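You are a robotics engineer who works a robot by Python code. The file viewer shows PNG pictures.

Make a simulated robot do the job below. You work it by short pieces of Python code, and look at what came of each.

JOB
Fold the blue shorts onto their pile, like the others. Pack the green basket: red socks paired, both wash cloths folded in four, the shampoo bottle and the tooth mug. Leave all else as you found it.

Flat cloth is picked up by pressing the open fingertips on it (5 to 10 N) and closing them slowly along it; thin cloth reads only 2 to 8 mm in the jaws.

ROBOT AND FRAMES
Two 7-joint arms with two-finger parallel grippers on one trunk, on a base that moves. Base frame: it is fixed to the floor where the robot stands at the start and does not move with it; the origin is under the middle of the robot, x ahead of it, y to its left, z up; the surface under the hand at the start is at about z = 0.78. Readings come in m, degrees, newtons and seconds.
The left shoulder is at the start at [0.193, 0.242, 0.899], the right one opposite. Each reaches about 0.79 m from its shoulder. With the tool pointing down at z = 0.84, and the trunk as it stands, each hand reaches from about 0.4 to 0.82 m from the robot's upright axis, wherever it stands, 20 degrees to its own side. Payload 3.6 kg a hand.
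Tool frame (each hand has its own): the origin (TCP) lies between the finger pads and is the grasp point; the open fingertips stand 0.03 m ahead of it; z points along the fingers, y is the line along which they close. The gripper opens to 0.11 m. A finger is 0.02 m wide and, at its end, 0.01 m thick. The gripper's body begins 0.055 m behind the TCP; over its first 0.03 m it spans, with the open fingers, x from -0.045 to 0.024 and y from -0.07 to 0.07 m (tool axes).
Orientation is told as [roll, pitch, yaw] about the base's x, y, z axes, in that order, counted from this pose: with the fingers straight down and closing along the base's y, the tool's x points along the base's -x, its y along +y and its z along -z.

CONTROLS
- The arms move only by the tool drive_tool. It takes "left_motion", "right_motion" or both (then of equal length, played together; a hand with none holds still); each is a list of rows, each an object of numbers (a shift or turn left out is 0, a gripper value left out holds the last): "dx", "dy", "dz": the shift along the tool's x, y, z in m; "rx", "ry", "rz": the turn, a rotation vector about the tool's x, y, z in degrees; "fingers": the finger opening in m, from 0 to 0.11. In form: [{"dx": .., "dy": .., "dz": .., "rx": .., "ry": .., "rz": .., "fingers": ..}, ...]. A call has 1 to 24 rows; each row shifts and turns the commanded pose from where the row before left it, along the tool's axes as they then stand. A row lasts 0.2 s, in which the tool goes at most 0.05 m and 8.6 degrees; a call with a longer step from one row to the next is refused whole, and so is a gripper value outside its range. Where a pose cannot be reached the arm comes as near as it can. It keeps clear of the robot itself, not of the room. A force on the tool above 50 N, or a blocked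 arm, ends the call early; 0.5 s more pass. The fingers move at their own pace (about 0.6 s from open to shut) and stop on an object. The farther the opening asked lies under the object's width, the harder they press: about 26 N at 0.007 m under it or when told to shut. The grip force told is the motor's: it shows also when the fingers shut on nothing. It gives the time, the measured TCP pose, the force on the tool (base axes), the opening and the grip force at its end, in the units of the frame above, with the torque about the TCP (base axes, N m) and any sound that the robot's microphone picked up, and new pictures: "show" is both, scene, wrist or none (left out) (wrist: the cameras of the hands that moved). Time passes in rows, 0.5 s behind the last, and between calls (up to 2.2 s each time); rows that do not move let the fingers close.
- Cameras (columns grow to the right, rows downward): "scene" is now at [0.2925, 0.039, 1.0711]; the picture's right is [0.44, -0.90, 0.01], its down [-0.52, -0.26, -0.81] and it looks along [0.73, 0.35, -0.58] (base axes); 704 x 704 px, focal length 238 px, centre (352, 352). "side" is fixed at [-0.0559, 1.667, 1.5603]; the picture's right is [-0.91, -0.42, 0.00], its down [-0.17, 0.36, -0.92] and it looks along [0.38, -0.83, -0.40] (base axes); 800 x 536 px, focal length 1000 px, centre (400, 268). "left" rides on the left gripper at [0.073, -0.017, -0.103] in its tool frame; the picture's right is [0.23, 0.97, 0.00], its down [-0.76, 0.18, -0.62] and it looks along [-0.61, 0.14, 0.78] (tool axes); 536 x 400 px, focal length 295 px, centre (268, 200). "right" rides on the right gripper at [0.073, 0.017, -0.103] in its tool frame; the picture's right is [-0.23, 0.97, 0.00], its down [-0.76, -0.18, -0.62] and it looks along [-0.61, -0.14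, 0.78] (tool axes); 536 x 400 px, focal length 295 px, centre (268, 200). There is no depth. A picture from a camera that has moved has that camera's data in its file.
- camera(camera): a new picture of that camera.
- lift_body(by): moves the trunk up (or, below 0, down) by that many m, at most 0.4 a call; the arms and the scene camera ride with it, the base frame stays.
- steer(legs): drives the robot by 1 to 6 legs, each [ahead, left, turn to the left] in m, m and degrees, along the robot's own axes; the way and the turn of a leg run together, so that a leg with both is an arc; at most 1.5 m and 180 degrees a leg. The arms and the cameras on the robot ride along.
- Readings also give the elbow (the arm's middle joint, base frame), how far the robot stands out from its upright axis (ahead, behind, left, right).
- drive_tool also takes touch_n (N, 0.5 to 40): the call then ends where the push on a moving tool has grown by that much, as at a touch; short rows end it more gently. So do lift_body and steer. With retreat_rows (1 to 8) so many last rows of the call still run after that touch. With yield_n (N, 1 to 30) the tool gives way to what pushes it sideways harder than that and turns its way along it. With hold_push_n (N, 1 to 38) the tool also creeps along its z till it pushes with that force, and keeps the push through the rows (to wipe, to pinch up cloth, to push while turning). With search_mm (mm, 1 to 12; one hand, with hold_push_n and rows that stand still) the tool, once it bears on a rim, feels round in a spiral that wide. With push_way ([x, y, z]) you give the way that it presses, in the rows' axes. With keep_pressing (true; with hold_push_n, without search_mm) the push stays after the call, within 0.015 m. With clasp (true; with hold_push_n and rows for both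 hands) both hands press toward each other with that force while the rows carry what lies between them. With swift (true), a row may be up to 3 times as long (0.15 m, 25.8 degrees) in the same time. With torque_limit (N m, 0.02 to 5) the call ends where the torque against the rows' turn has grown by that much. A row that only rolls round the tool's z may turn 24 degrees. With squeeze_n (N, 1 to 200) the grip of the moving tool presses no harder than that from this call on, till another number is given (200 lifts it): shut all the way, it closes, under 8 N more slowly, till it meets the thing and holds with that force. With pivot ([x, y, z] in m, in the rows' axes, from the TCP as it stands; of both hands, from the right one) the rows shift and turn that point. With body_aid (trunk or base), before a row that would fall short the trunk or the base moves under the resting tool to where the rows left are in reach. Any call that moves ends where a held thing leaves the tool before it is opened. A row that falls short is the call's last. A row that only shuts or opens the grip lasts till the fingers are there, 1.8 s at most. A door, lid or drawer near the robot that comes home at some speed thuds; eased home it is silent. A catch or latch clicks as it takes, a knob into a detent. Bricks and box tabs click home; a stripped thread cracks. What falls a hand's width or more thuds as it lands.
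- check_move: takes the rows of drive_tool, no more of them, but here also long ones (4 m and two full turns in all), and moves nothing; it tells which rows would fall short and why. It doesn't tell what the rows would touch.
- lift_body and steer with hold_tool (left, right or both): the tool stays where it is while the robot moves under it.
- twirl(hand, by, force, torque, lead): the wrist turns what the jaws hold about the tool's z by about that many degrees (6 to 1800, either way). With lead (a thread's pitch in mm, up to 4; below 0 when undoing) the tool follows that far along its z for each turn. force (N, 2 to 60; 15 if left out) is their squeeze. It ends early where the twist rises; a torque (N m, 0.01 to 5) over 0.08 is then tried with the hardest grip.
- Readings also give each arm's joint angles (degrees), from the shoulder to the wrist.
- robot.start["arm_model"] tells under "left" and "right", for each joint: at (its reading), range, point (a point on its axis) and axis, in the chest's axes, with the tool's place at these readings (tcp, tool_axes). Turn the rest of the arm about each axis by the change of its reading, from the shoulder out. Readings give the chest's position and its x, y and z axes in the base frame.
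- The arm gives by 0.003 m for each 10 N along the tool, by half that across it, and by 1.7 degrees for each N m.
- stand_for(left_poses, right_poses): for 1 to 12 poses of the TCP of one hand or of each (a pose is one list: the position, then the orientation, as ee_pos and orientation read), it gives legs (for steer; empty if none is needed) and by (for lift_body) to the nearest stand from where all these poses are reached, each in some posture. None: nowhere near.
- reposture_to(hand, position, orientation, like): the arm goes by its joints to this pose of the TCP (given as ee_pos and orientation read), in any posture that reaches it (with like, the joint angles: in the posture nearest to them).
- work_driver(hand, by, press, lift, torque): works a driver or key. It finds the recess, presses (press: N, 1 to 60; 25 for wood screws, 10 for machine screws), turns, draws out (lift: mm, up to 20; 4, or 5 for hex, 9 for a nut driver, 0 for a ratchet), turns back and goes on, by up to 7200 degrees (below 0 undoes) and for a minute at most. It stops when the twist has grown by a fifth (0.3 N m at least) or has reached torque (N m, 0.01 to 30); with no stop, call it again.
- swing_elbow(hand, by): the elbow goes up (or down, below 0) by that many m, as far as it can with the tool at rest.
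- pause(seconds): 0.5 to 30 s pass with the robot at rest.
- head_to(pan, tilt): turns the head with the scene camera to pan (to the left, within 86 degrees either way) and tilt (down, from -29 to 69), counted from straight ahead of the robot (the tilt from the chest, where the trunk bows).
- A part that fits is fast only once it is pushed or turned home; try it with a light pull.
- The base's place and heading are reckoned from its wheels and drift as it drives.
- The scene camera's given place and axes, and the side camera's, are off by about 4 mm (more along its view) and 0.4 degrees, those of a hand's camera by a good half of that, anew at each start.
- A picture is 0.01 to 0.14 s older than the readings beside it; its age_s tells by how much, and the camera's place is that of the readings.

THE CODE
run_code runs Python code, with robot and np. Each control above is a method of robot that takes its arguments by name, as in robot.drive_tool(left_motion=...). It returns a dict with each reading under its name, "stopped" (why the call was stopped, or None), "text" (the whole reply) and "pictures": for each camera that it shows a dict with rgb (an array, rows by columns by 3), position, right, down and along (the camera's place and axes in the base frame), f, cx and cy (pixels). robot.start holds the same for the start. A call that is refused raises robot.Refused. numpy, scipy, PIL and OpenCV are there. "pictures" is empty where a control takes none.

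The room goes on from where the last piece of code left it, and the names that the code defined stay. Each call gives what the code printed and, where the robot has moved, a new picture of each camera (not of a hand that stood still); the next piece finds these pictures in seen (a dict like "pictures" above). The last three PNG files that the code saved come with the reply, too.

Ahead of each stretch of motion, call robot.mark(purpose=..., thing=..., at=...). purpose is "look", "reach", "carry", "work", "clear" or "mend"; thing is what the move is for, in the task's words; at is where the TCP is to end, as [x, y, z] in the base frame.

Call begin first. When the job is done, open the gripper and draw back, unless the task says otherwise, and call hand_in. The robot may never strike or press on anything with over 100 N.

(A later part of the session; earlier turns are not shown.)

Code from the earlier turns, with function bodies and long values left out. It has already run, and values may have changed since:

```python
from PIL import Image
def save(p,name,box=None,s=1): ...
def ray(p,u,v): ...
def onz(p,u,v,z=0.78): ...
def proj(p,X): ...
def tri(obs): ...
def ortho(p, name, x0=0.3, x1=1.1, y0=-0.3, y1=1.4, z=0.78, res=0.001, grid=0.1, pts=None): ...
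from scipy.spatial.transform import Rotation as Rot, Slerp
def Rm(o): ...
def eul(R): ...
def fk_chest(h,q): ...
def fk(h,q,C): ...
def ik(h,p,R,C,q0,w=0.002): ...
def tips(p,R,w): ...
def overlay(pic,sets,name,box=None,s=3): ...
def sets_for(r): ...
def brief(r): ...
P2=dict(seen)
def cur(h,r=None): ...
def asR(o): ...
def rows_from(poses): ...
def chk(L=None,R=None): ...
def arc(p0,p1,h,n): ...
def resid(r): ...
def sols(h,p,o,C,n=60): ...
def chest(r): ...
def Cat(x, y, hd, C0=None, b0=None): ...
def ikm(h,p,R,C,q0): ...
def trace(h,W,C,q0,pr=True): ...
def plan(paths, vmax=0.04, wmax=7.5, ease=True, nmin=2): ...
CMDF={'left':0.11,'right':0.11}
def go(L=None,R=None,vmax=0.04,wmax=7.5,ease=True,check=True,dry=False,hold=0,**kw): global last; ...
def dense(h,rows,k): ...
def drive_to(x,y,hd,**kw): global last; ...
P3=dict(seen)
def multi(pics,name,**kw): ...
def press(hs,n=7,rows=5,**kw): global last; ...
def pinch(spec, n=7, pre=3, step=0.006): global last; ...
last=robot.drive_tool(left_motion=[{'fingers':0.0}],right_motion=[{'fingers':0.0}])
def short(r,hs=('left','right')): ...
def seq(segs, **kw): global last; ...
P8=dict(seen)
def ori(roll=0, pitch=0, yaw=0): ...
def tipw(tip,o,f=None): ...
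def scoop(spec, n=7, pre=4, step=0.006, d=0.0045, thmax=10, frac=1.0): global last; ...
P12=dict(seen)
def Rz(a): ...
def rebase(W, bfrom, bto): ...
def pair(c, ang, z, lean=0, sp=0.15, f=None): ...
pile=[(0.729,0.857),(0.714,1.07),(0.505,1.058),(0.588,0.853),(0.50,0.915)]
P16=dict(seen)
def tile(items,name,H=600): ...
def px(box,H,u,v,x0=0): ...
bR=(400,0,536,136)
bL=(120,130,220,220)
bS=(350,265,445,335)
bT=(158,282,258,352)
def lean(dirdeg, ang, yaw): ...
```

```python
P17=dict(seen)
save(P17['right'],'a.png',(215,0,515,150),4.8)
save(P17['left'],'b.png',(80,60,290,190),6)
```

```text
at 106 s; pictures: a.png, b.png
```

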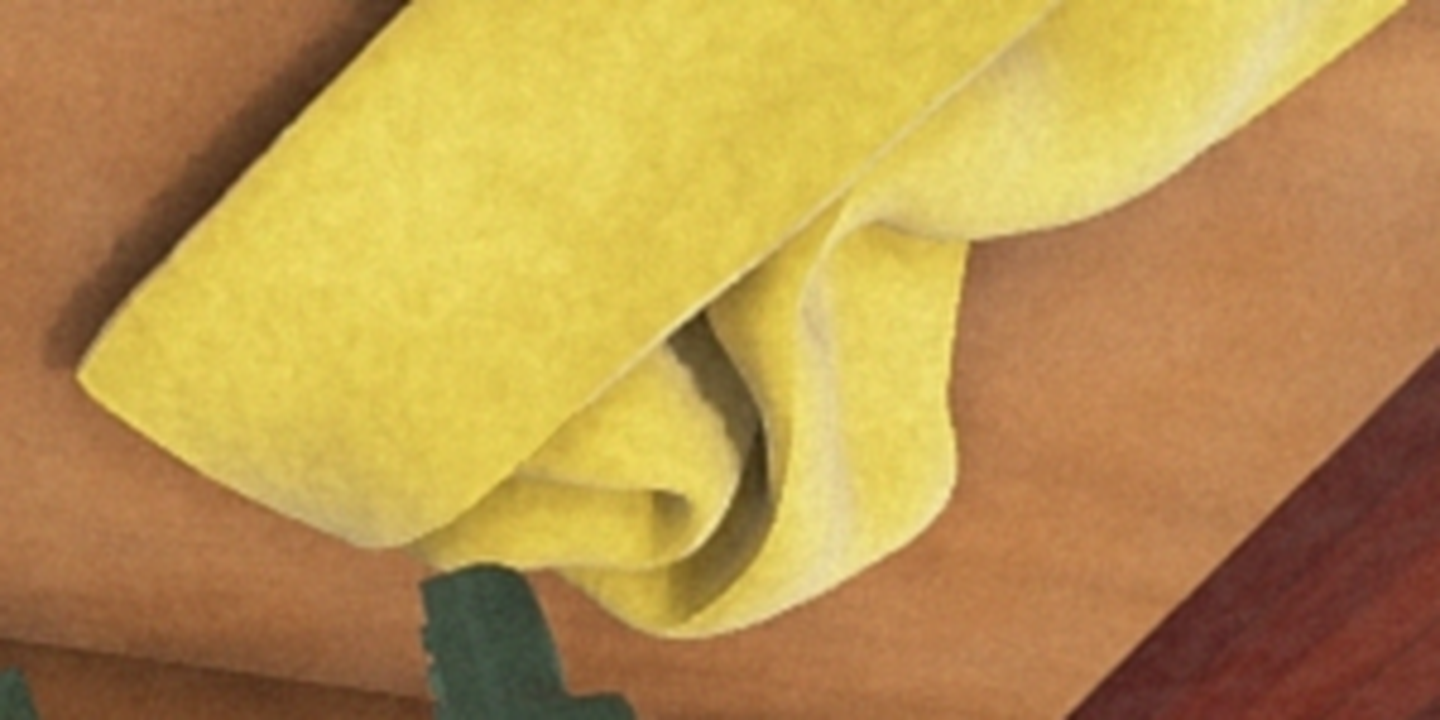

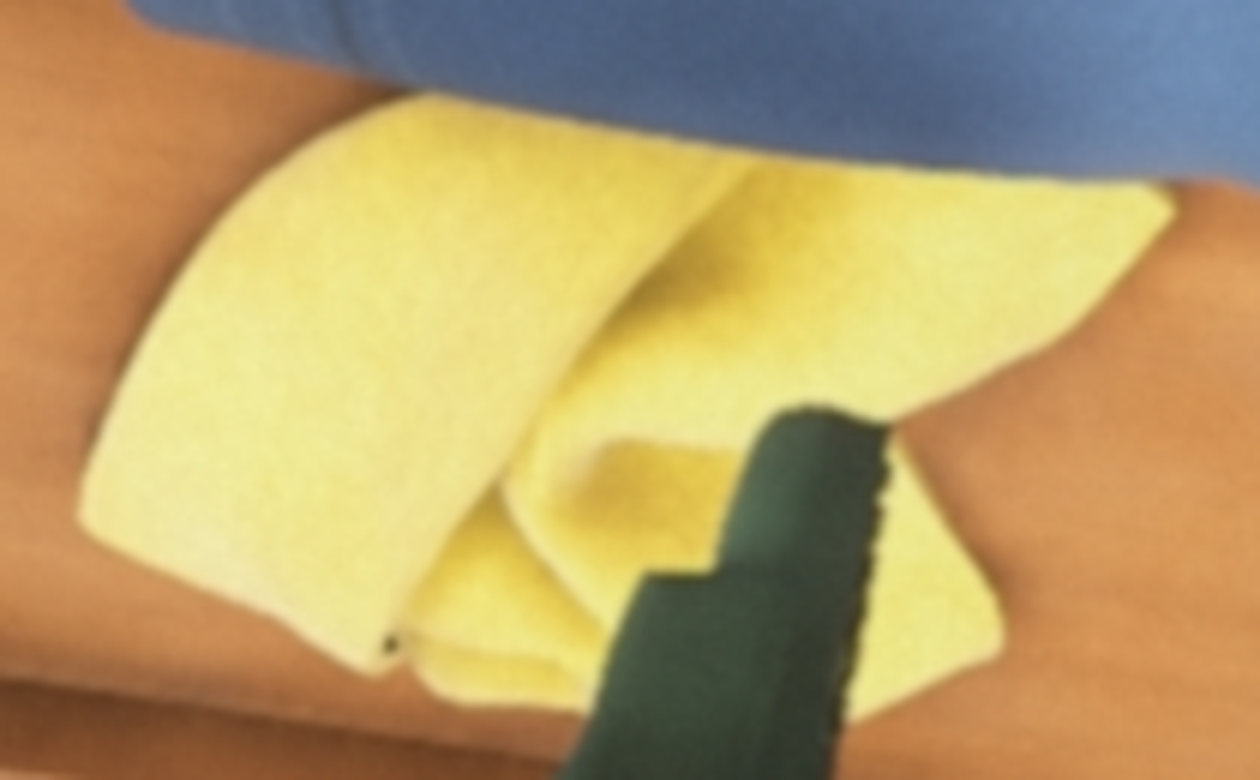

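```python
print(tri([(P17['left'],275.8,94.7),(P2['left'],*px(bL,700,1435,228,700)),(P16['scene'],*px(bS,650,68,403))]))
print(onz(P17['left'],275.8,94.7,0.79),onz(P17['left'],275.8,94.7,0.785))
multi([P17['left'],P2['left'],P16['right']],'a.png',x0=0.68,x1=0.94,y0=0.82,y1=1.10,res=0.00055,grid=0.05,z=0.79)
```

```text
(array([0.7507433 , 1.03217102, 0.79700629]), [array([-7.3, -2.9]), array([1.9, 0.4]), array([-1. , -0.7])])
[0.75703993 1.0402783  0.79      ] [0.76065729 1.0408565  0.785     ]
at 106 s; pictures: a.png
```

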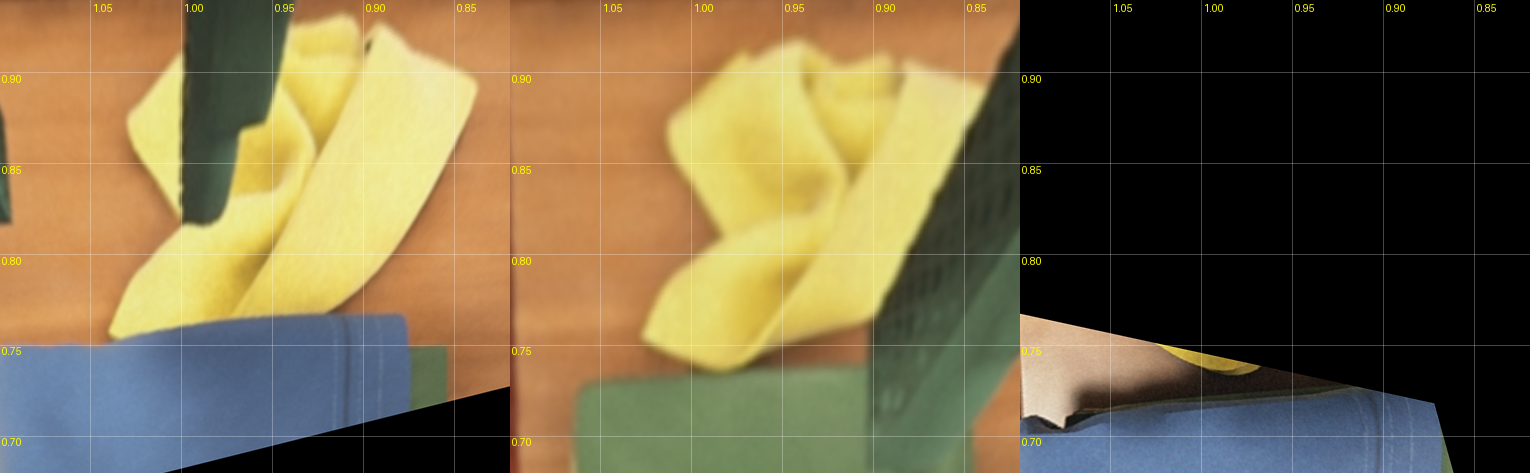

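```python
def dirv(a): return np.array([np.cos(np.radians(a)),np.sin(np.radians(a)),0.])
def lean2(yaw,*ls):
    R=Rm([0,0,yaw])
    for d,a in ls:
        R=Rot.from_rotvec(np.array([np.sin(np.radians(d)),-np.cos(np.radians(d)),0])*np.radians(a)).as_matrix()@R
    return R
def lowest(tipc,R,w):
    return min(q[2] for q in tips(np.array(tipc)-0.03*R[:,2],R,w))
o=lean2(24,(-66,4),(24,12))
c=np.array([0.757,1.040,0])+0.014*dirv(-66)+0.002*dirv(24)
dz=0.8-lowest([0,0,0.8],o,0.04);print(dz)
robot.mark(purpose="reach",thing="yellow wash cloth",at=[0.757,1.027,0.816])
r=go(L=[tipw([c[0]-0.012,c[1],0.87],o,0.04),tipw([c[0]-0.001,c[1],0.786+dz],o,0.04)],R=[([0.76,0.72,0.98],lean(30,10,45),0.04),([0.70,0.62,0.98],lean(30,0,60),0.04)],vmax=0.03)
```

```text
0.004126080731031712
t=109.4 stop=None 
  left p=[0.7578, 1.0268, 0.8199] o=[-4.1, -12.2, 23.9] F=[-0.3, 0.6, 0.0] w=0.0385 gf=0.2 q=[86, -6, -98, 41, 100, -76, 71]
  right p=[0.7005, 0.6201, 0.98] o=[-0.1, -0.2, 60.3] F=[-0.2, -0.1, 0.0] w=0.0392 gf=0.1 q=[86, 78, -73, 121, 128, -116, 46]
  >> left joints allow a turn about the tool's z of: [240.0, -100.0]
  >> right joints allow a turn about the tool's z of: [130.0, -250.0]
at 109 s; pictures: scene, right, left, side
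```

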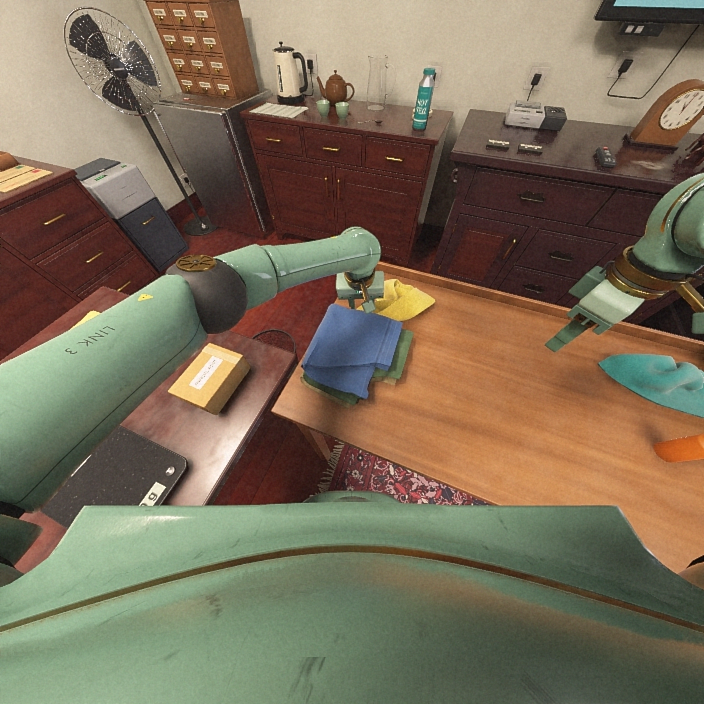

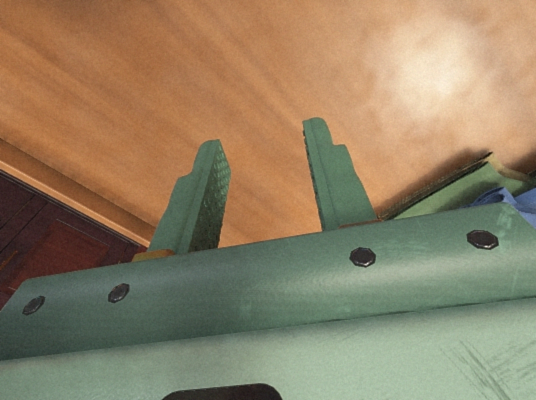

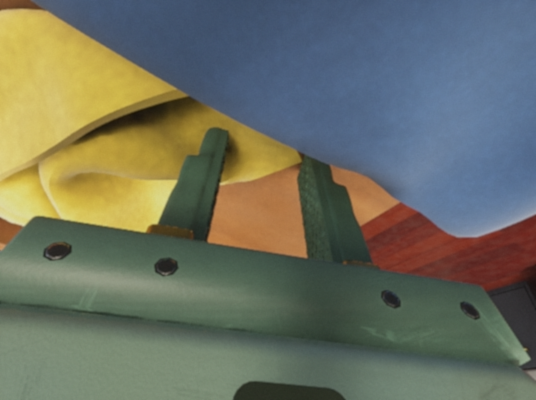

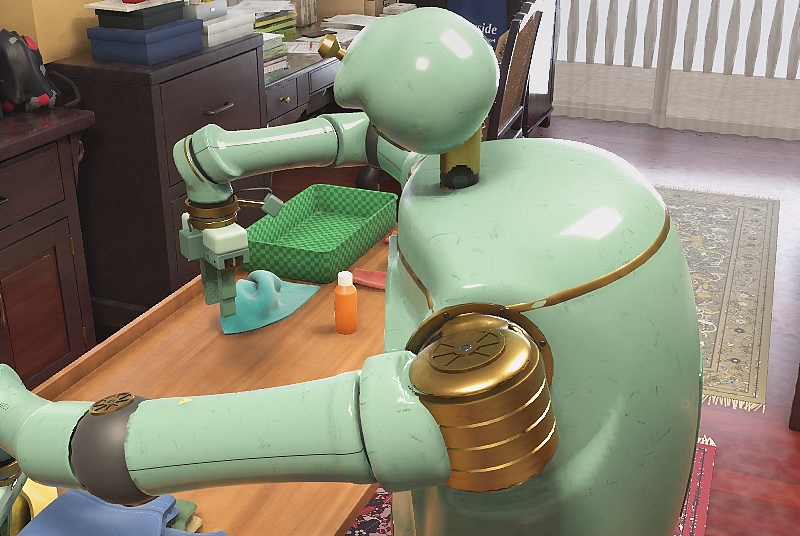

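```python
def scoop(spec,n=7,pre=4,step=0.006,d=0.0045,thmax=0,frac=1.0,first=None):
    global last
    k=max(int(np.ceil(CMDF[h]/step)) for h in spec);kw={}
    for h,s in spec.items():
        p,R=cur(h);w0=CMDF[h];u=s*R[:,1];th0=np.arcsin(u[2]);uh=u.copy();uh[2]=0;uh/=np.linalg.norm(uh)
        ax=np.cross(uh,[0,0,1.]);c0=p+0.03*R[:,2]-u*(w0/2+0.01);poses=[(p,R,None)]
        for w in np.linspace(w0,0,k+1)[1:]:
            we=max(w,0.006);th=np.clip(np.arcsin(min(1,d/(we+0.01))),th0,max(th0,np.radians(thmax)))
            Rn=Rot.from_rotvec(ax*(th-th0)).as_matrix()@R;c=c0+uh*(w0-we)*frac
            poses.append((c+s*Rn[:,1]*(we/2+0.01)-0.03*Rn[:,2],Rn,w))
        kw[h+'_motion']=[(first or {}).get(h,{'dz':0.0})]+[{'dz':0.0}]*(pre-1)+rows_from(poses)+[{'dz':0.0}]*2
    last=robot.drive_tool(**kw,hold_push_n=n)
    for h in spec: CMDF[h]=0.0
    short(last,list(spec));return last
CMDF['left']=0.0385
robot.mark(purpose="work",thing="yellow wash cloth",at=[0.76,1.012,0.815])
r=scoop({'left':-1},pre=5,first={'left':{'dx':0.005}})
```

```text
t=112.8 stop=None 
  left p=[0.761, 1.0111, 0.8164] o=[-4.3, -12.0, 24.3] F=[-0.5, 2.4, 7.3] w=0.0043 gf=26.2 q=[85, -9, -98, 37, 99, -76, 70]
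  >> left_mean force: [-0.56, 2.42, 7.25]
  >> right_mean force: [-0.09, -0.15, -0.09]
  >> left joints allow a turn about the tool's z of: [240.0, -100.0]
at 113 s; pictures: scene, left, side
```

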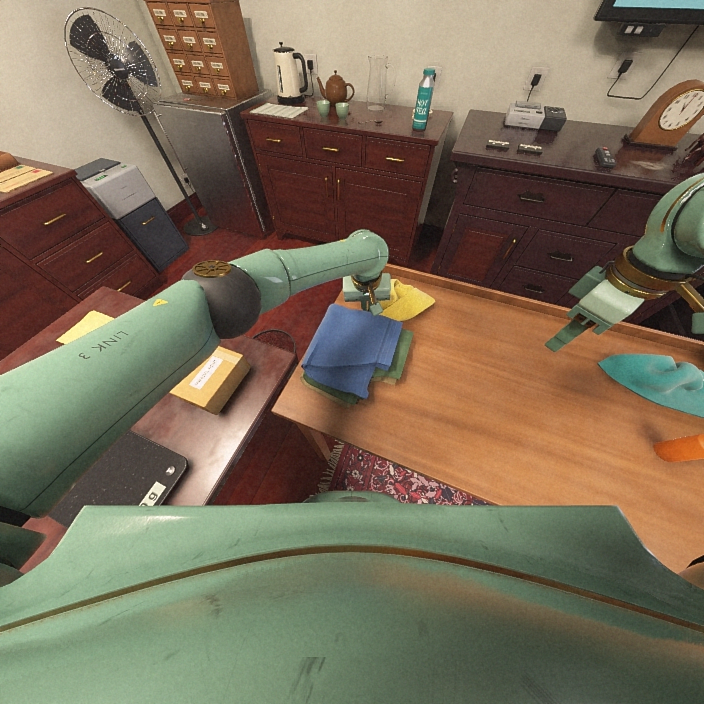

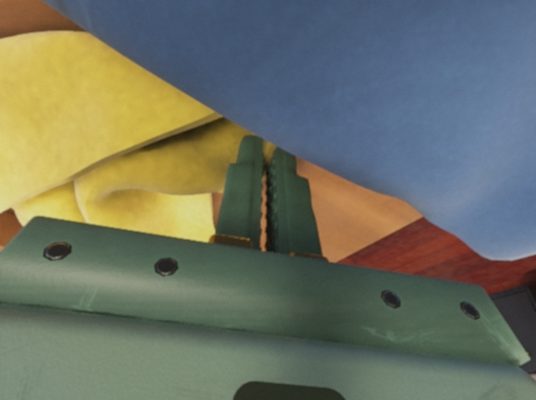

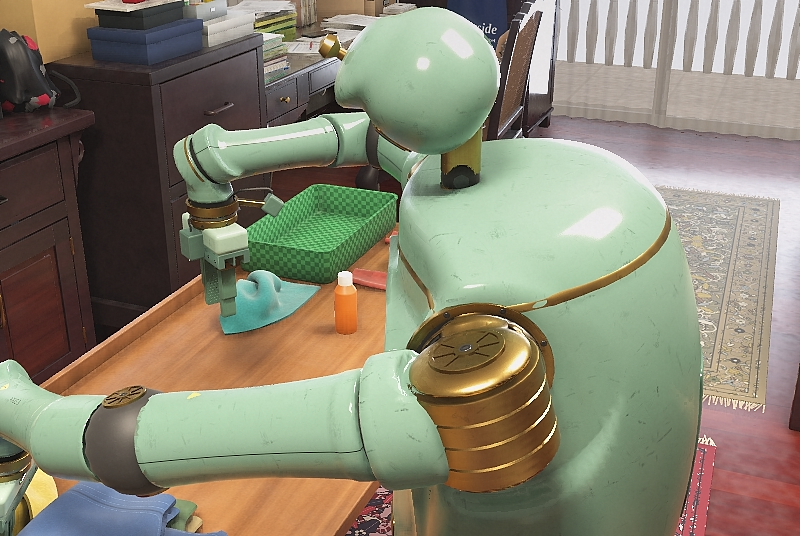

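```python
robot.mark(purpose="carry",thing="yellow wash cloth",at=[0.77,0.95,1.15])
r=go(L=[tipw([0.785,1.005,0.86],lean2(22,(15,17))),tipw([0.80,0.98,0.99],lean2(12,(0,22))),tipw([0.785,0.95,1.13],lean2(0,(-5,22)))],vmax=0.035)
```

```text
t=116.2 stop=None 
  left p=[0.7723, 0.9482, 1.1545] o=[-1.7, -21.9, 0.3] F=[-0.4, 1.3, -0.3] w=0.0043 gf=26.2 q=[116, -12, -80, 43, 119, -105, 64]
  >> left joints allow a turn about the tool's z of: [240.0, -120.0]
at 116 s; pictures: scene, left, side
```

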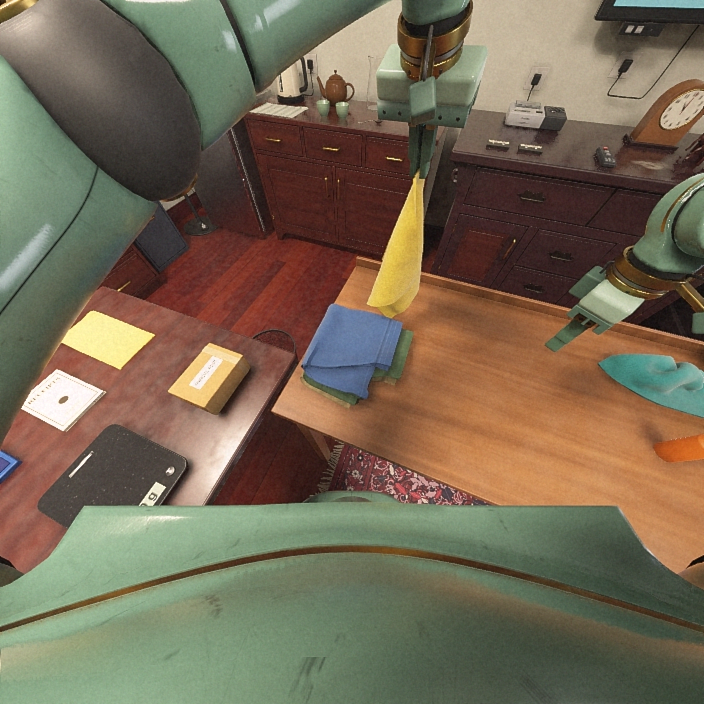

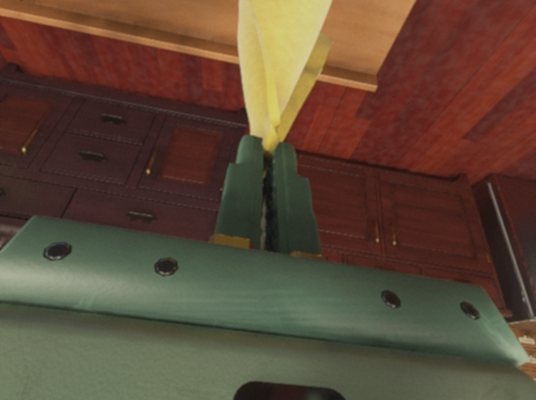

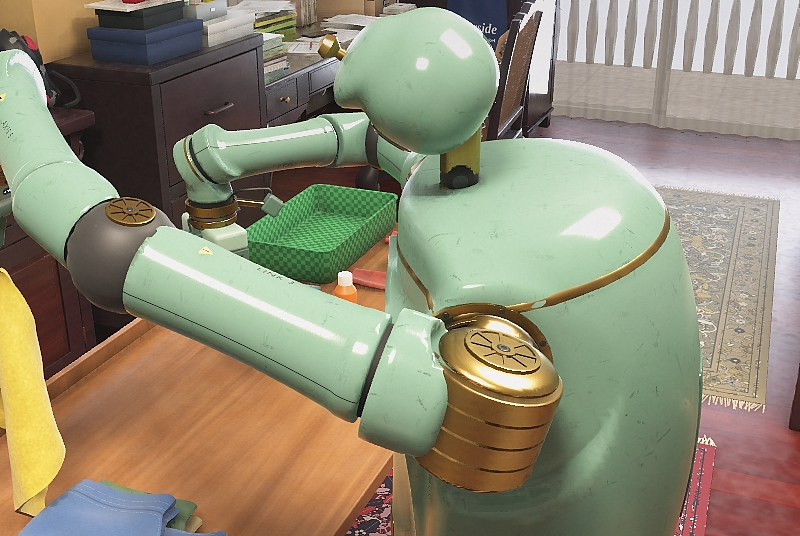

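```python
robot.mark(purpose="carry",thing="yellow wash cloth",at=[0.80,0.55,1.15])
r=drive_to(0.20,0.64,0)
```

```text
t=118.4 stop=None 
  left p=[0.8065, 0.5357, 1.154] o=[-1.9, -21.9, -25.3] F=[0.3, 1.4, -0.2] w=0.0043 gf=25.8 q=[116, -11, -80, 44, 119, -104, 64]
  right p=[0.6006, 0.2696, 0.9796] o=[-0.1, -0.2, 34.9] F=[-0.2, 0.0, -0.1] w=0.0392 gf=0.0 q=[86, 78, -73, 121, 128, -116, 46]
  base [0.1999, 0.6411, -0.7]
at 118 s; pictures: scene, right, left, side
```

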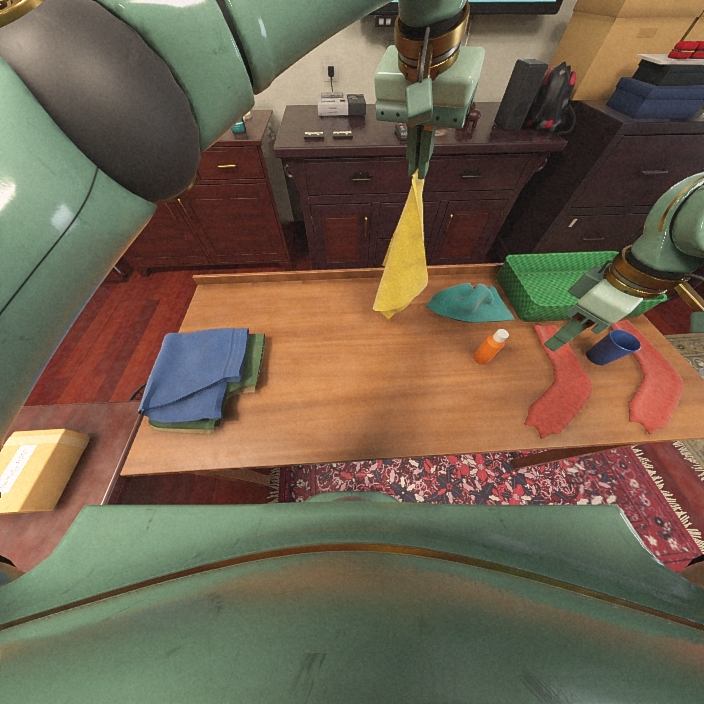

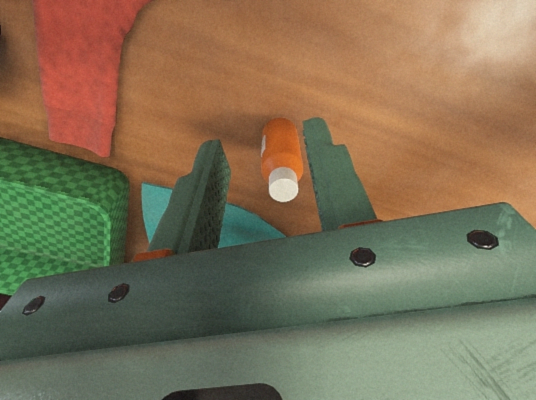

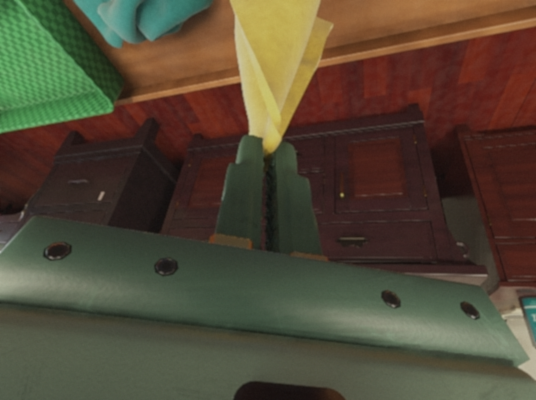

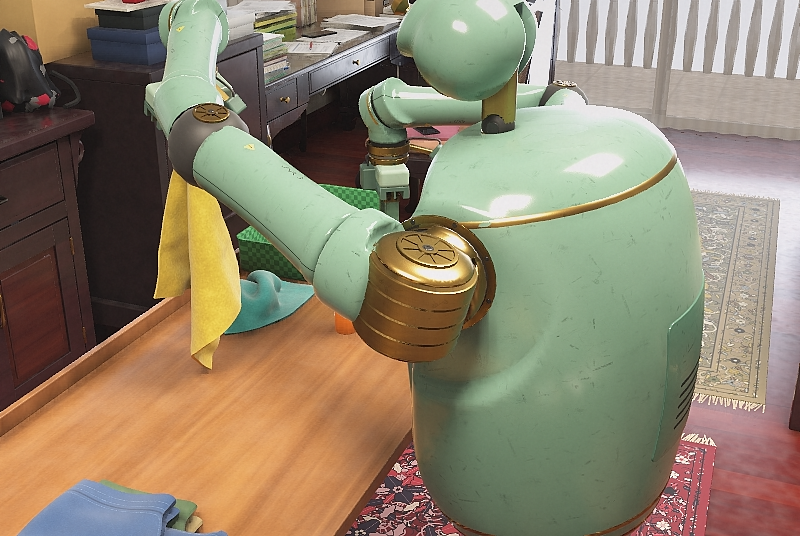

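```python
P18=dict(seen)
tile([(P18['scene'],(355,160,455,330)),(P18['side'],(140,160,260,380))],'a.png',1000)
```

```text
at 118 s; pictures: a.png
```

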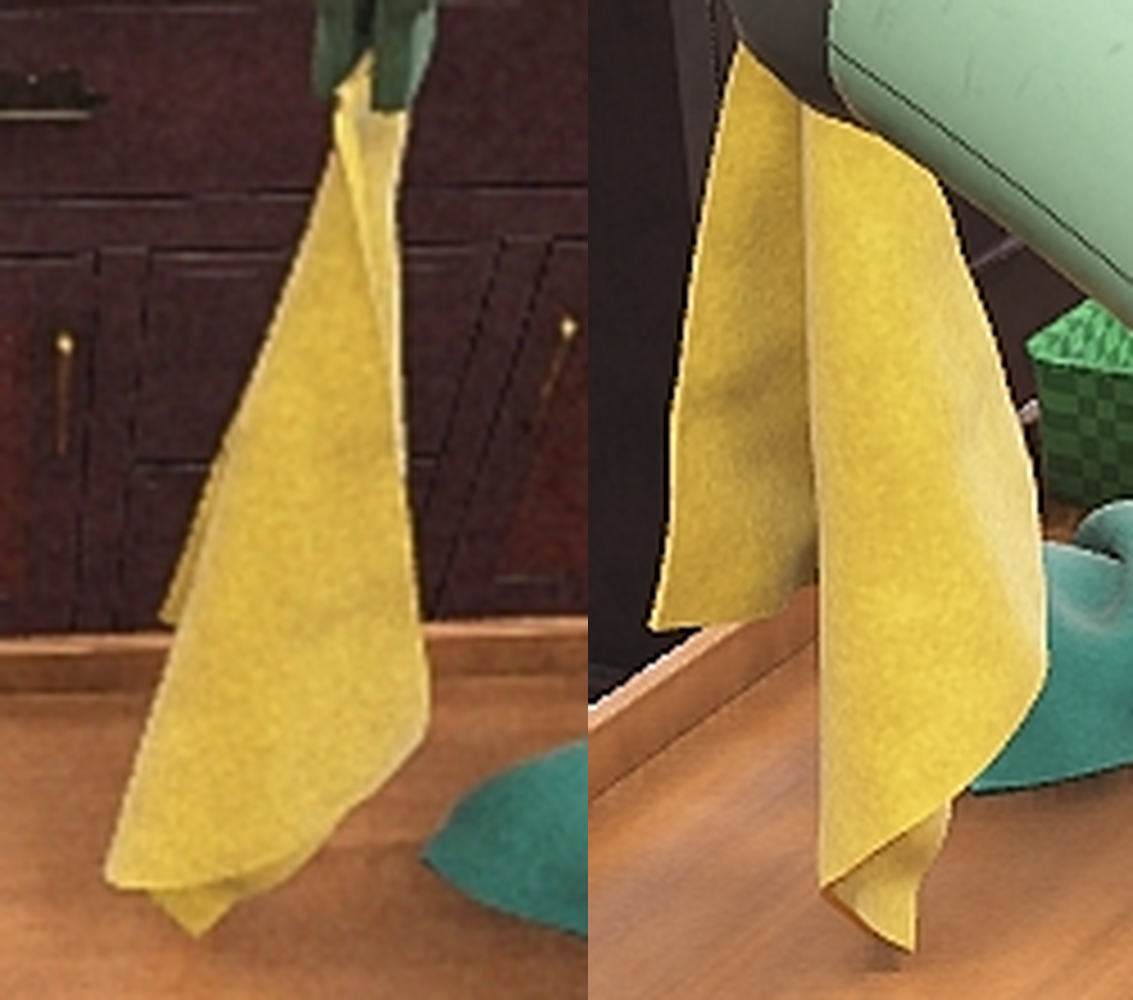

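```python
bA=(355,160,455,330);bB=(140,160,260,380)
def T2(a,b): return tri([(P18['scene'],*px(bA,1000,*a)),(P18['side'],*px(bB,1000,*b,588))])
print('C3',T2((162,622),(655,630)));print('C4',T2((197,937),(912,952)));print('bend',T2((107,882),(822,888)));print('C2?',T2((428,730),(1046,670)))
p,R=cur('left');print(p+0.03*R[:,2])
print('C3 w/ left',tri([(P18['scene'],*px(bA,1000,162,622)),(P18['side'],*px(bB,1000,655,630,588)),(P18['left'],333,23)]))
```

```text
C3 (array([0.87011177, 0.55298009, 0.90209428]), [array([-0. , -0.2]), array([0.2, 0.3])])
C4 (array([0.79185093, 0.53000012, 0.78383207]), [array([-0. , -0.3]), array([0.4, 0.3])])
bend (array([0.78882573, 0.57710715, 0.83077646]), [array([-0.2, -1.4]), array([1.8, 1.6])])
C2? (array([0.80573142, 0.44014203, 0.86874179]), [array([-0.1,  8.6]), array([-8.5, -9.8])])
[0.81618572 0.5300214  1.12618022]
C3 w/ left (array([0.87369588, 0.55385121, 0.90203464]), [array([-0.5, -1.1]), array([-2. ,  0.1]), array([-3.4, -4.7])])
at 118 s; pictures: none, as the robot has not moved
```

```python
C=Cat(*last['robot x, y, heading'])
for yawL in (-150,-170):
    tipL=np.array([0.63,0.68,1.15]);rot=yawL+25.3
    c3=tipL+Rz(rot)@np.array([0.056,0.023,-0.224]);wing=72+rot
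    print('yawL',yawL,'c3',c3.round(3),'wing',wing)
    trace('left',[(tipw(tipL,[0,0,y])[0],[0,0,y]) for y in (-60,-100,yawL)],C,last['left_joint angles'])
    for ln in (50,65):
        o=lean2(wing+180,(wing+180,ln));w=tipw(c3,o)
        q,e,a,m,pts=ikm('right',w[0],o,C,last['right_joint angles']);print('  right lean',ln,q.round(0),round(e,3),round(m),pts[3].round(2),pts[5].round(2))
```

```text
yawL -150 c3 [0.617 0.621 0.926] wing -52.7
  [0.63 0.68 1.18] [  0   0 -60] q [ 130.   19.  -89.   94.  161. -122.   60.] err 0.000 0 margin 3 elbow [0.55 0.95 1.31]
  [0.63 0.68 1.18] [   0    0 -100] q [ 130.   19.  -88.   94.  161. -123.   21.] err 0.000 0 margin 3 elbow [0.55 0.95 1.31]
  [0.63 0.68 1.18] [   0    0 -150] q [ 129.   19.  -88.   94.  161. -123.  -28.] err 0.000 0 margin 3 elbow [0.55 0.95 1.31]
  right lean 50 [  63.   24.  -53.   92.  140. -112.  -32.] 0.0 24 [0.52 0.29 1.  ] [0.72 0.49 1.07]
  right lean 65 [  59.   24.  -51.   84.  151. -110.  -42.] 0.0 13 [0.51 0.29 0.98] [0.74 0.46 1.02]
yawL -170 c3 [0.598 0.629 0.926] wing -72.69999999999999
  [0.63 0.68 1.18] [  0   0 -60] q [ 130.   19.  -89.   94.  161. -122.   60.] err 0.000 0 margin 3 elbow [0.55 0.95 1.31]
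  [0.63 0.68 1.18] [   0    0 -100] q [ 130.   19.  -88.   94.  161. -123.   21.] err 0.000 0 margin 3 elbow [0.55 0.95 1.31]
  [0.63 0.68 1.18] [   0    0 -170] q [ 129.   19.  -87.   94.  162. -124.  -48.] err 0.000 0 margin 2 elbow [0.55 0.95 1.31]
  right lean 50 [ 59.  35. -57. 111. 122. -85. -22.] 0.0 33 [0.49 0.24 1.  ] [0.65 0.47 1.07]
  right lean 65 [ 53.  37. -54. 106. 132. -76. -41.] 0.0 32 [0.47 0.23 0.98] [0.66 0.44 1.02]
at 118 s; pictures: none, as the robot has not moved
```

```python
tipL=np.array([0.65,0.68,1.14]);c3=tipL+Rz(-140)@np.array([0.056,0.023,-0.224])
oR=lean2(110,(110,58))
robot.mark(purpose="reach",thing="yellow wash cloth",at=[float(x) for x in c3])
r=go(L=[tipw([0.73,0.62,1.142],lean2(-95,(-35,18))),tipw(tipL,lean2(-165,(-45,15)))],
     R=[tipw([0.63,0.36,0.97],lean2(72,(100,25)),0.055),tipw(c3-0.12*oR[:,2],oR,0.07)],wmax=8.0,hold=3)
```

```text
t=123.6 stop=None 
  left p=[0.6444, 0.6865, 1.1688] o=[12.9, 7.3, -164.3] F=[0.2, 1.0, -0.5] w=0.0043 gf=26.1 q=[107, 22, -62, 106, 146, -135, -29]
  right p=[0.6663, 0.5075, 0.9951] o=[0.3, -58.1, 109.8] F=[-0.6, -0.4, -0.1] w=0.0691 gf=0.1 q=[68, 45, -56, 95, 151, -95, -40]
  >> left_mean force: [0.07, 1.0, -0.39]
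  >> right_mean force: [-0.73, -0.34, -0.15]
  >> left joints allow a turn about the tool's z of: [160.0, -260.0]
  >> right joints allow a turn about the tool's z of: [230.0, -180.0]
at 124 s; pictures: scene, right, left, side
```

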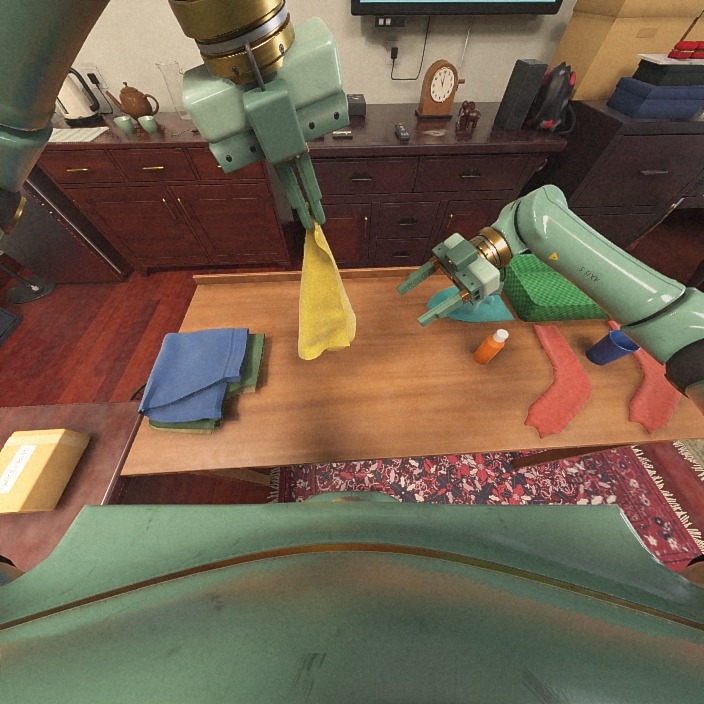

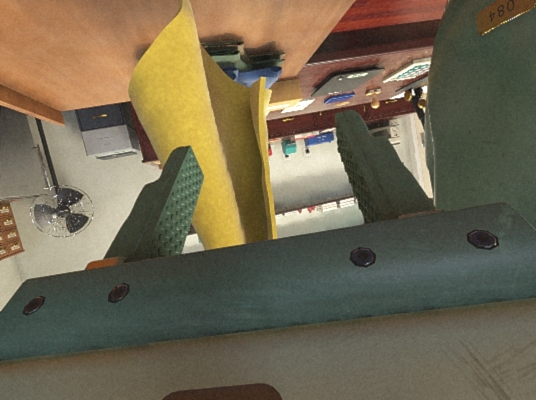

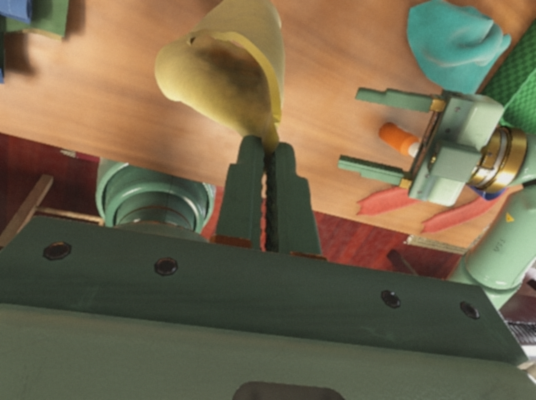

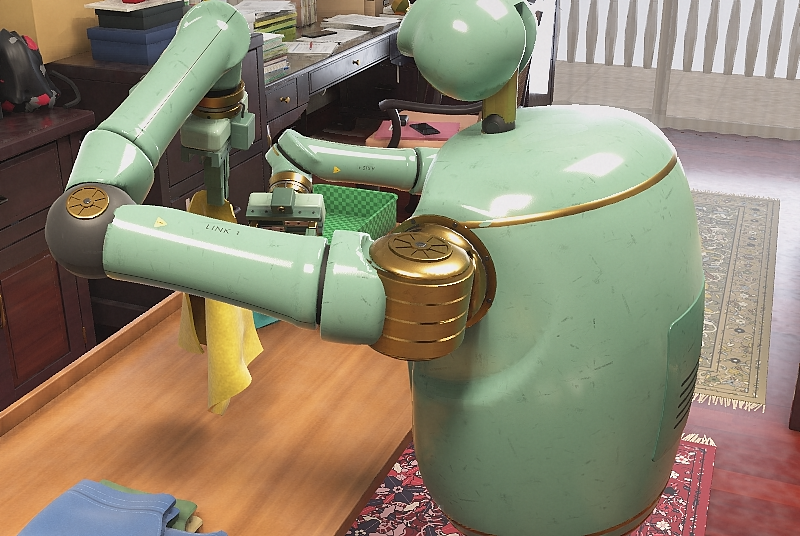

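```python
P19=dict(seen)
bA=(285,215,375,370);bB=(170,290,280,420);bC=(180,20,330,250)
tile([(P19['scene'],bA),(P19['side'],bB),(P19['right'],bC)],'a.png',750)
for nm in('scene','side','right','left'): print(nm,proj(P19[nm],c3).round(1))
```

```text
scene [356.3 343.2]
side [267.5 342.2]
right [269.4  80.3]
left [250.6 111.9]
at 124 s; pictures: a.png
```

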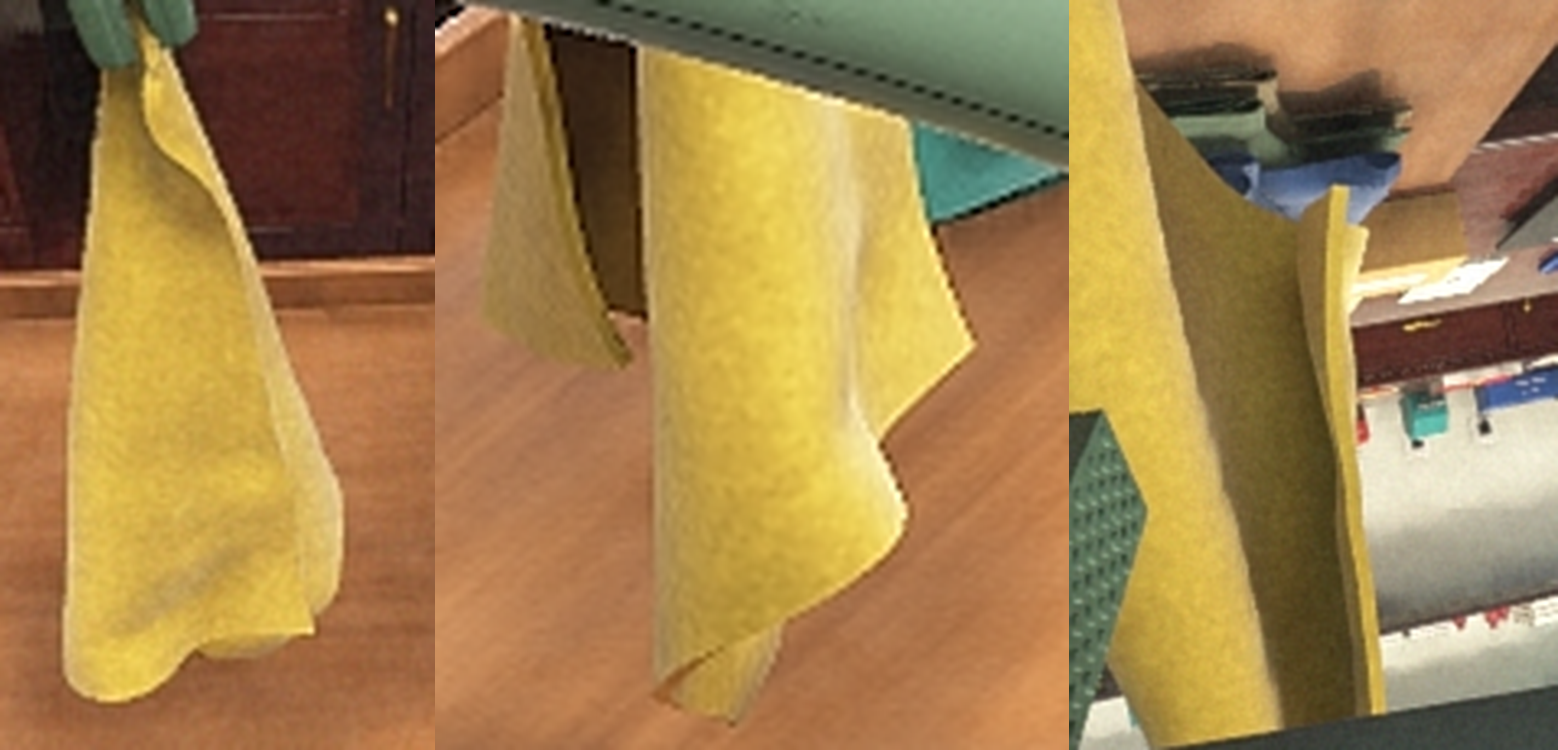

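```python
X,res=tri([(P19['scene'],*px(bA,750,313,632)),(P19['side'],*px(bB,750,975,345,435)),(P19['right'],*px(bC,750,1338,186,1070))]);print(X,res)
o_,d_=ray(P19['right'],*px(bC,750,1338,186,1070));Xr=o_+d_*((X-o_)@d_);print('on right ray',Xr)
p,R=cur('right');print('in right tool',R.T@(Xr-p))
# fingertips 2.2 cm inside the wing, 1 cm above its lower edge
tipR=Xr+0.022*dirv(110)+np.array([0,0,0.004])
robot.mark(purpose="reach",thing="yellow wash cloth",at=[float(x) for x in tipR])
r=go(R=[tipw(tipR-0.06*oR[:,2],oR,0.045),tipw(tipR,oR,0.04)],vmax=0.025)
```

```text
[0.62235058 0.63871367 0.90887744] [array([ 0.3, -0.5]), array([-0.9,  0.7]), array([ 2. , -0.2])]
on right ray [0.62400038 0.63909996 0.90867681]
in right tool [ 0.00036795 -0.00563215  0.16292612]
t=125.8 stop=None 
  right p=[0.6246, 0.6361, 0.929] o=[-0.1, -57.9, 110.2] F=[-0.8, -0.2, -0.1] w=0.0400 gf=0.0 q=[60, 31, -61, 100, 128, -78, -37]
  >> right joints allow a turn about the tool's z of: [240.0, -180.0]
at 126 s; pictures: scene, right, side
```

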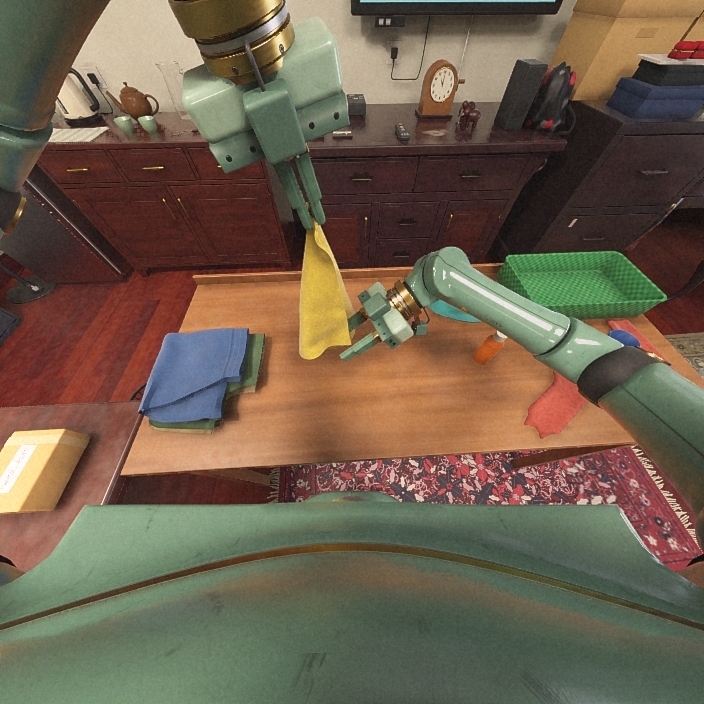

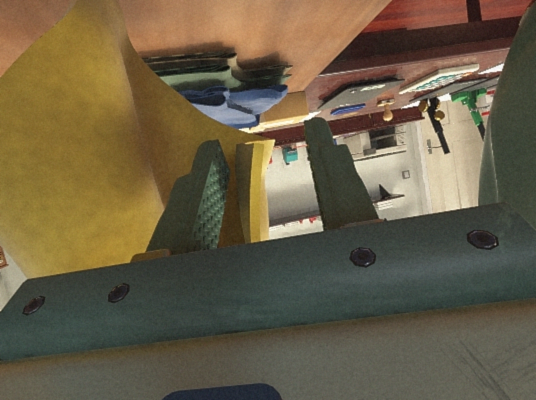

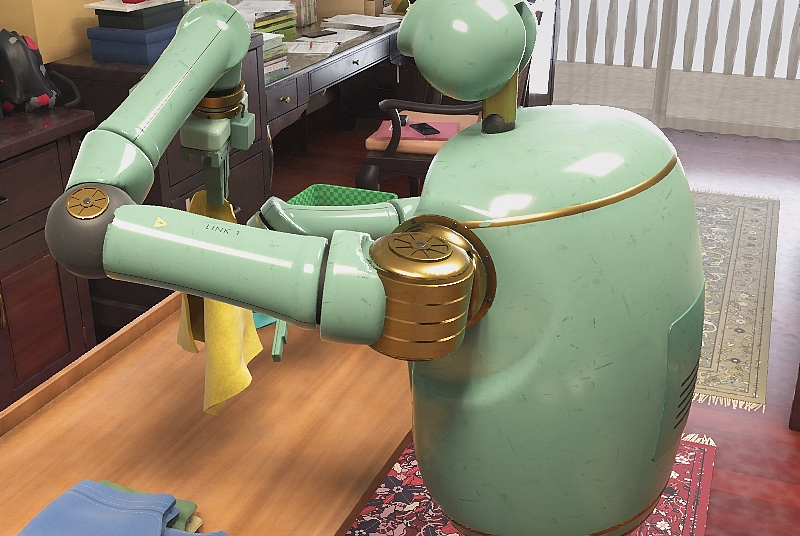

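```python
robot.mark(purpose="work",thing="yellow wash cloth",at=[0.625,0.636,0.929])
last=robot.drive_tool(right_motion=[{'dy':-0.002,'fingers':0.026},{'dy':-0.002,'fingers':0.013},{'fingers':0.0},{'dx':0.0}]);CMDF['right']=0.0;short(last,['right'])
p,R=cur('right');tR=p+0.03*R[:,2];p,R=cur('left');tL=p+0.03*R[:,2];print(tL,tR,np.linalg.norm(tL-tR))
```

```text
t=131.6 stop=None 
  right p=[0.6287, 0.637, 0.9284] o=[0.0, -58.0, 110.1] F=[-1.0, -0.2, -0.3] w=0.0040 gf=4.6 q=[61, 30, -61, 99, 128, -78, -38]
  >> left_mean force: [0.07, 0.97, -0.5]
  >> right_mean force: [-0.96, -0.24, -0.22]
  >> right joints allow a turn about the tool's z of: [240.0, -180.0]
[0.64978945 0.68125785 1.13969419] [0.6199568  0.66089191 0.91250242] 0.23004534168460447
at 132 s; pictures: scene, right, side
```

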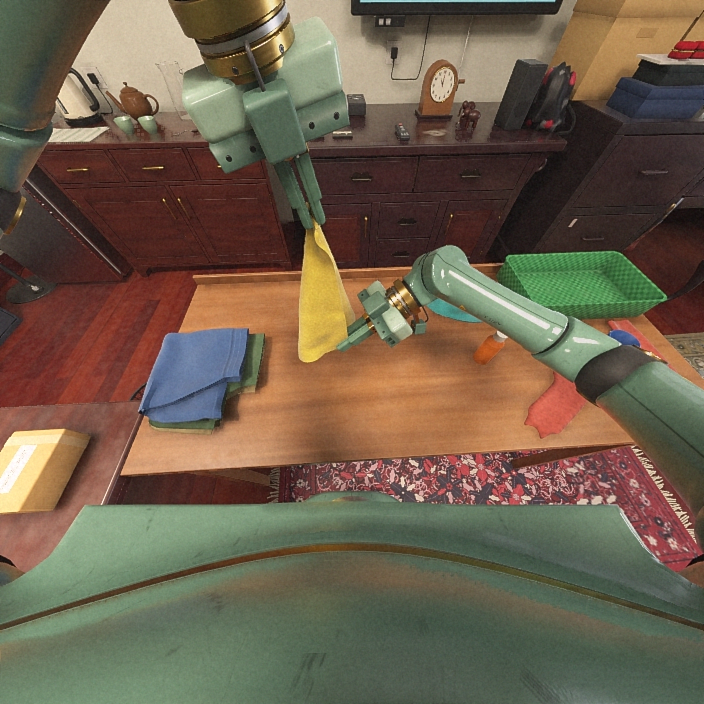

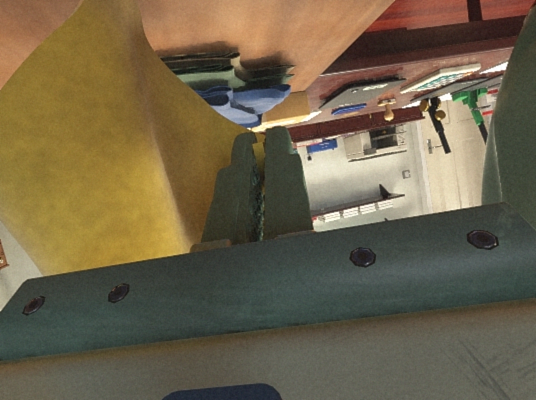

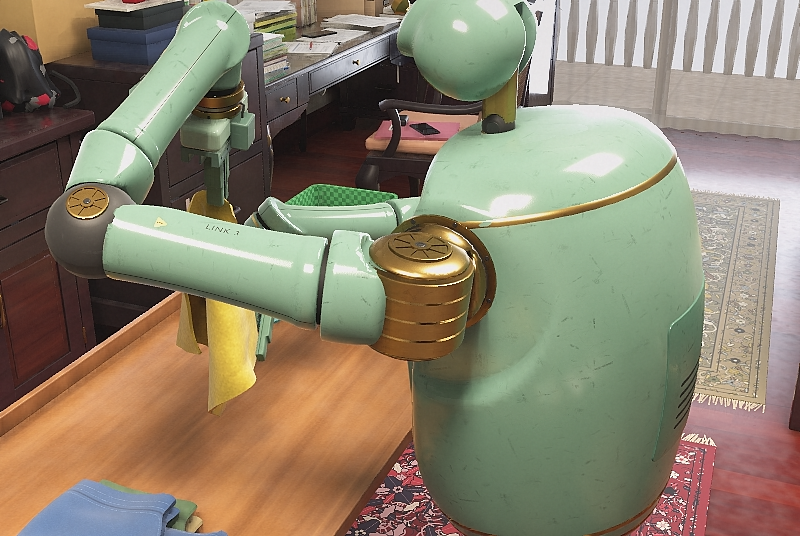

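```python
robot.mark(purpose="work",thing="yellow wash cloth",at=[0.60,0.53,1.09])
Lw=[];Rw=[]
oL0=cur('left')[1];oR0=cur('right')[1];oL1=lean2(-90,(-90,15));oR1=lean2(90,(90,0))
def sl(a,b,t): return Slerp([0,1],Rot.from_matrix([a,b]))(t).as_matrix()
v0=(tL-tR)/np.linalg.norm(tL-tR);v1=np.array([0,1,0.045]);v1/=np.linalg.norm(v1);m0=(tL+tR)/2;m1=np.array([0.60,0.64,1.06])
for t in (0.25,0.5,0.75,1):
    v=v0*(1-t)+v1*t;v/=np.linalg.norm(v);m=m0*(1-t)+m1*t;dd=0.222 if t<1 else 0.225
    Lw.append(tipw(m+v*dd/2,sl(oL0,oL1,t)));Rw.append(tipw(m-v*dd/2,sl(oR0,oR1,t)))
r=go(L=Lw,R=Rw,wmax=6.5,hold=2)
```

```text
t=134.9 stop=None 
  left p=[0.6, 0.7599, 1.0943] o=[0.0, -15.1, -90.1] F=[-0.2, 0.0, -0.2] w=0.0043 gf=25.6 q=[108, 45, -76, 122, 143, -108, 25]
  right p=[0.5992, 0.5282, 1.0853] o=[-0.1, 0.1, 89.8] F=[-0.1, 0.9, -0.4] w=0.0040 gf=4.5 q=[118, 34, -88, 117, 147, -115, 32]
  >> left_mean force: [-0.27, -0.1, -0.22]
  >> right_mean force: [-0.16, 0.87, -0.36]
  >> left joints allow a turn about the tool's z of: [230.0, -200.0]
  >> right joints allow a turn about the tool's z of: [190.0, -230.0]
at 135 s; pictures: scene, right, left, side
```

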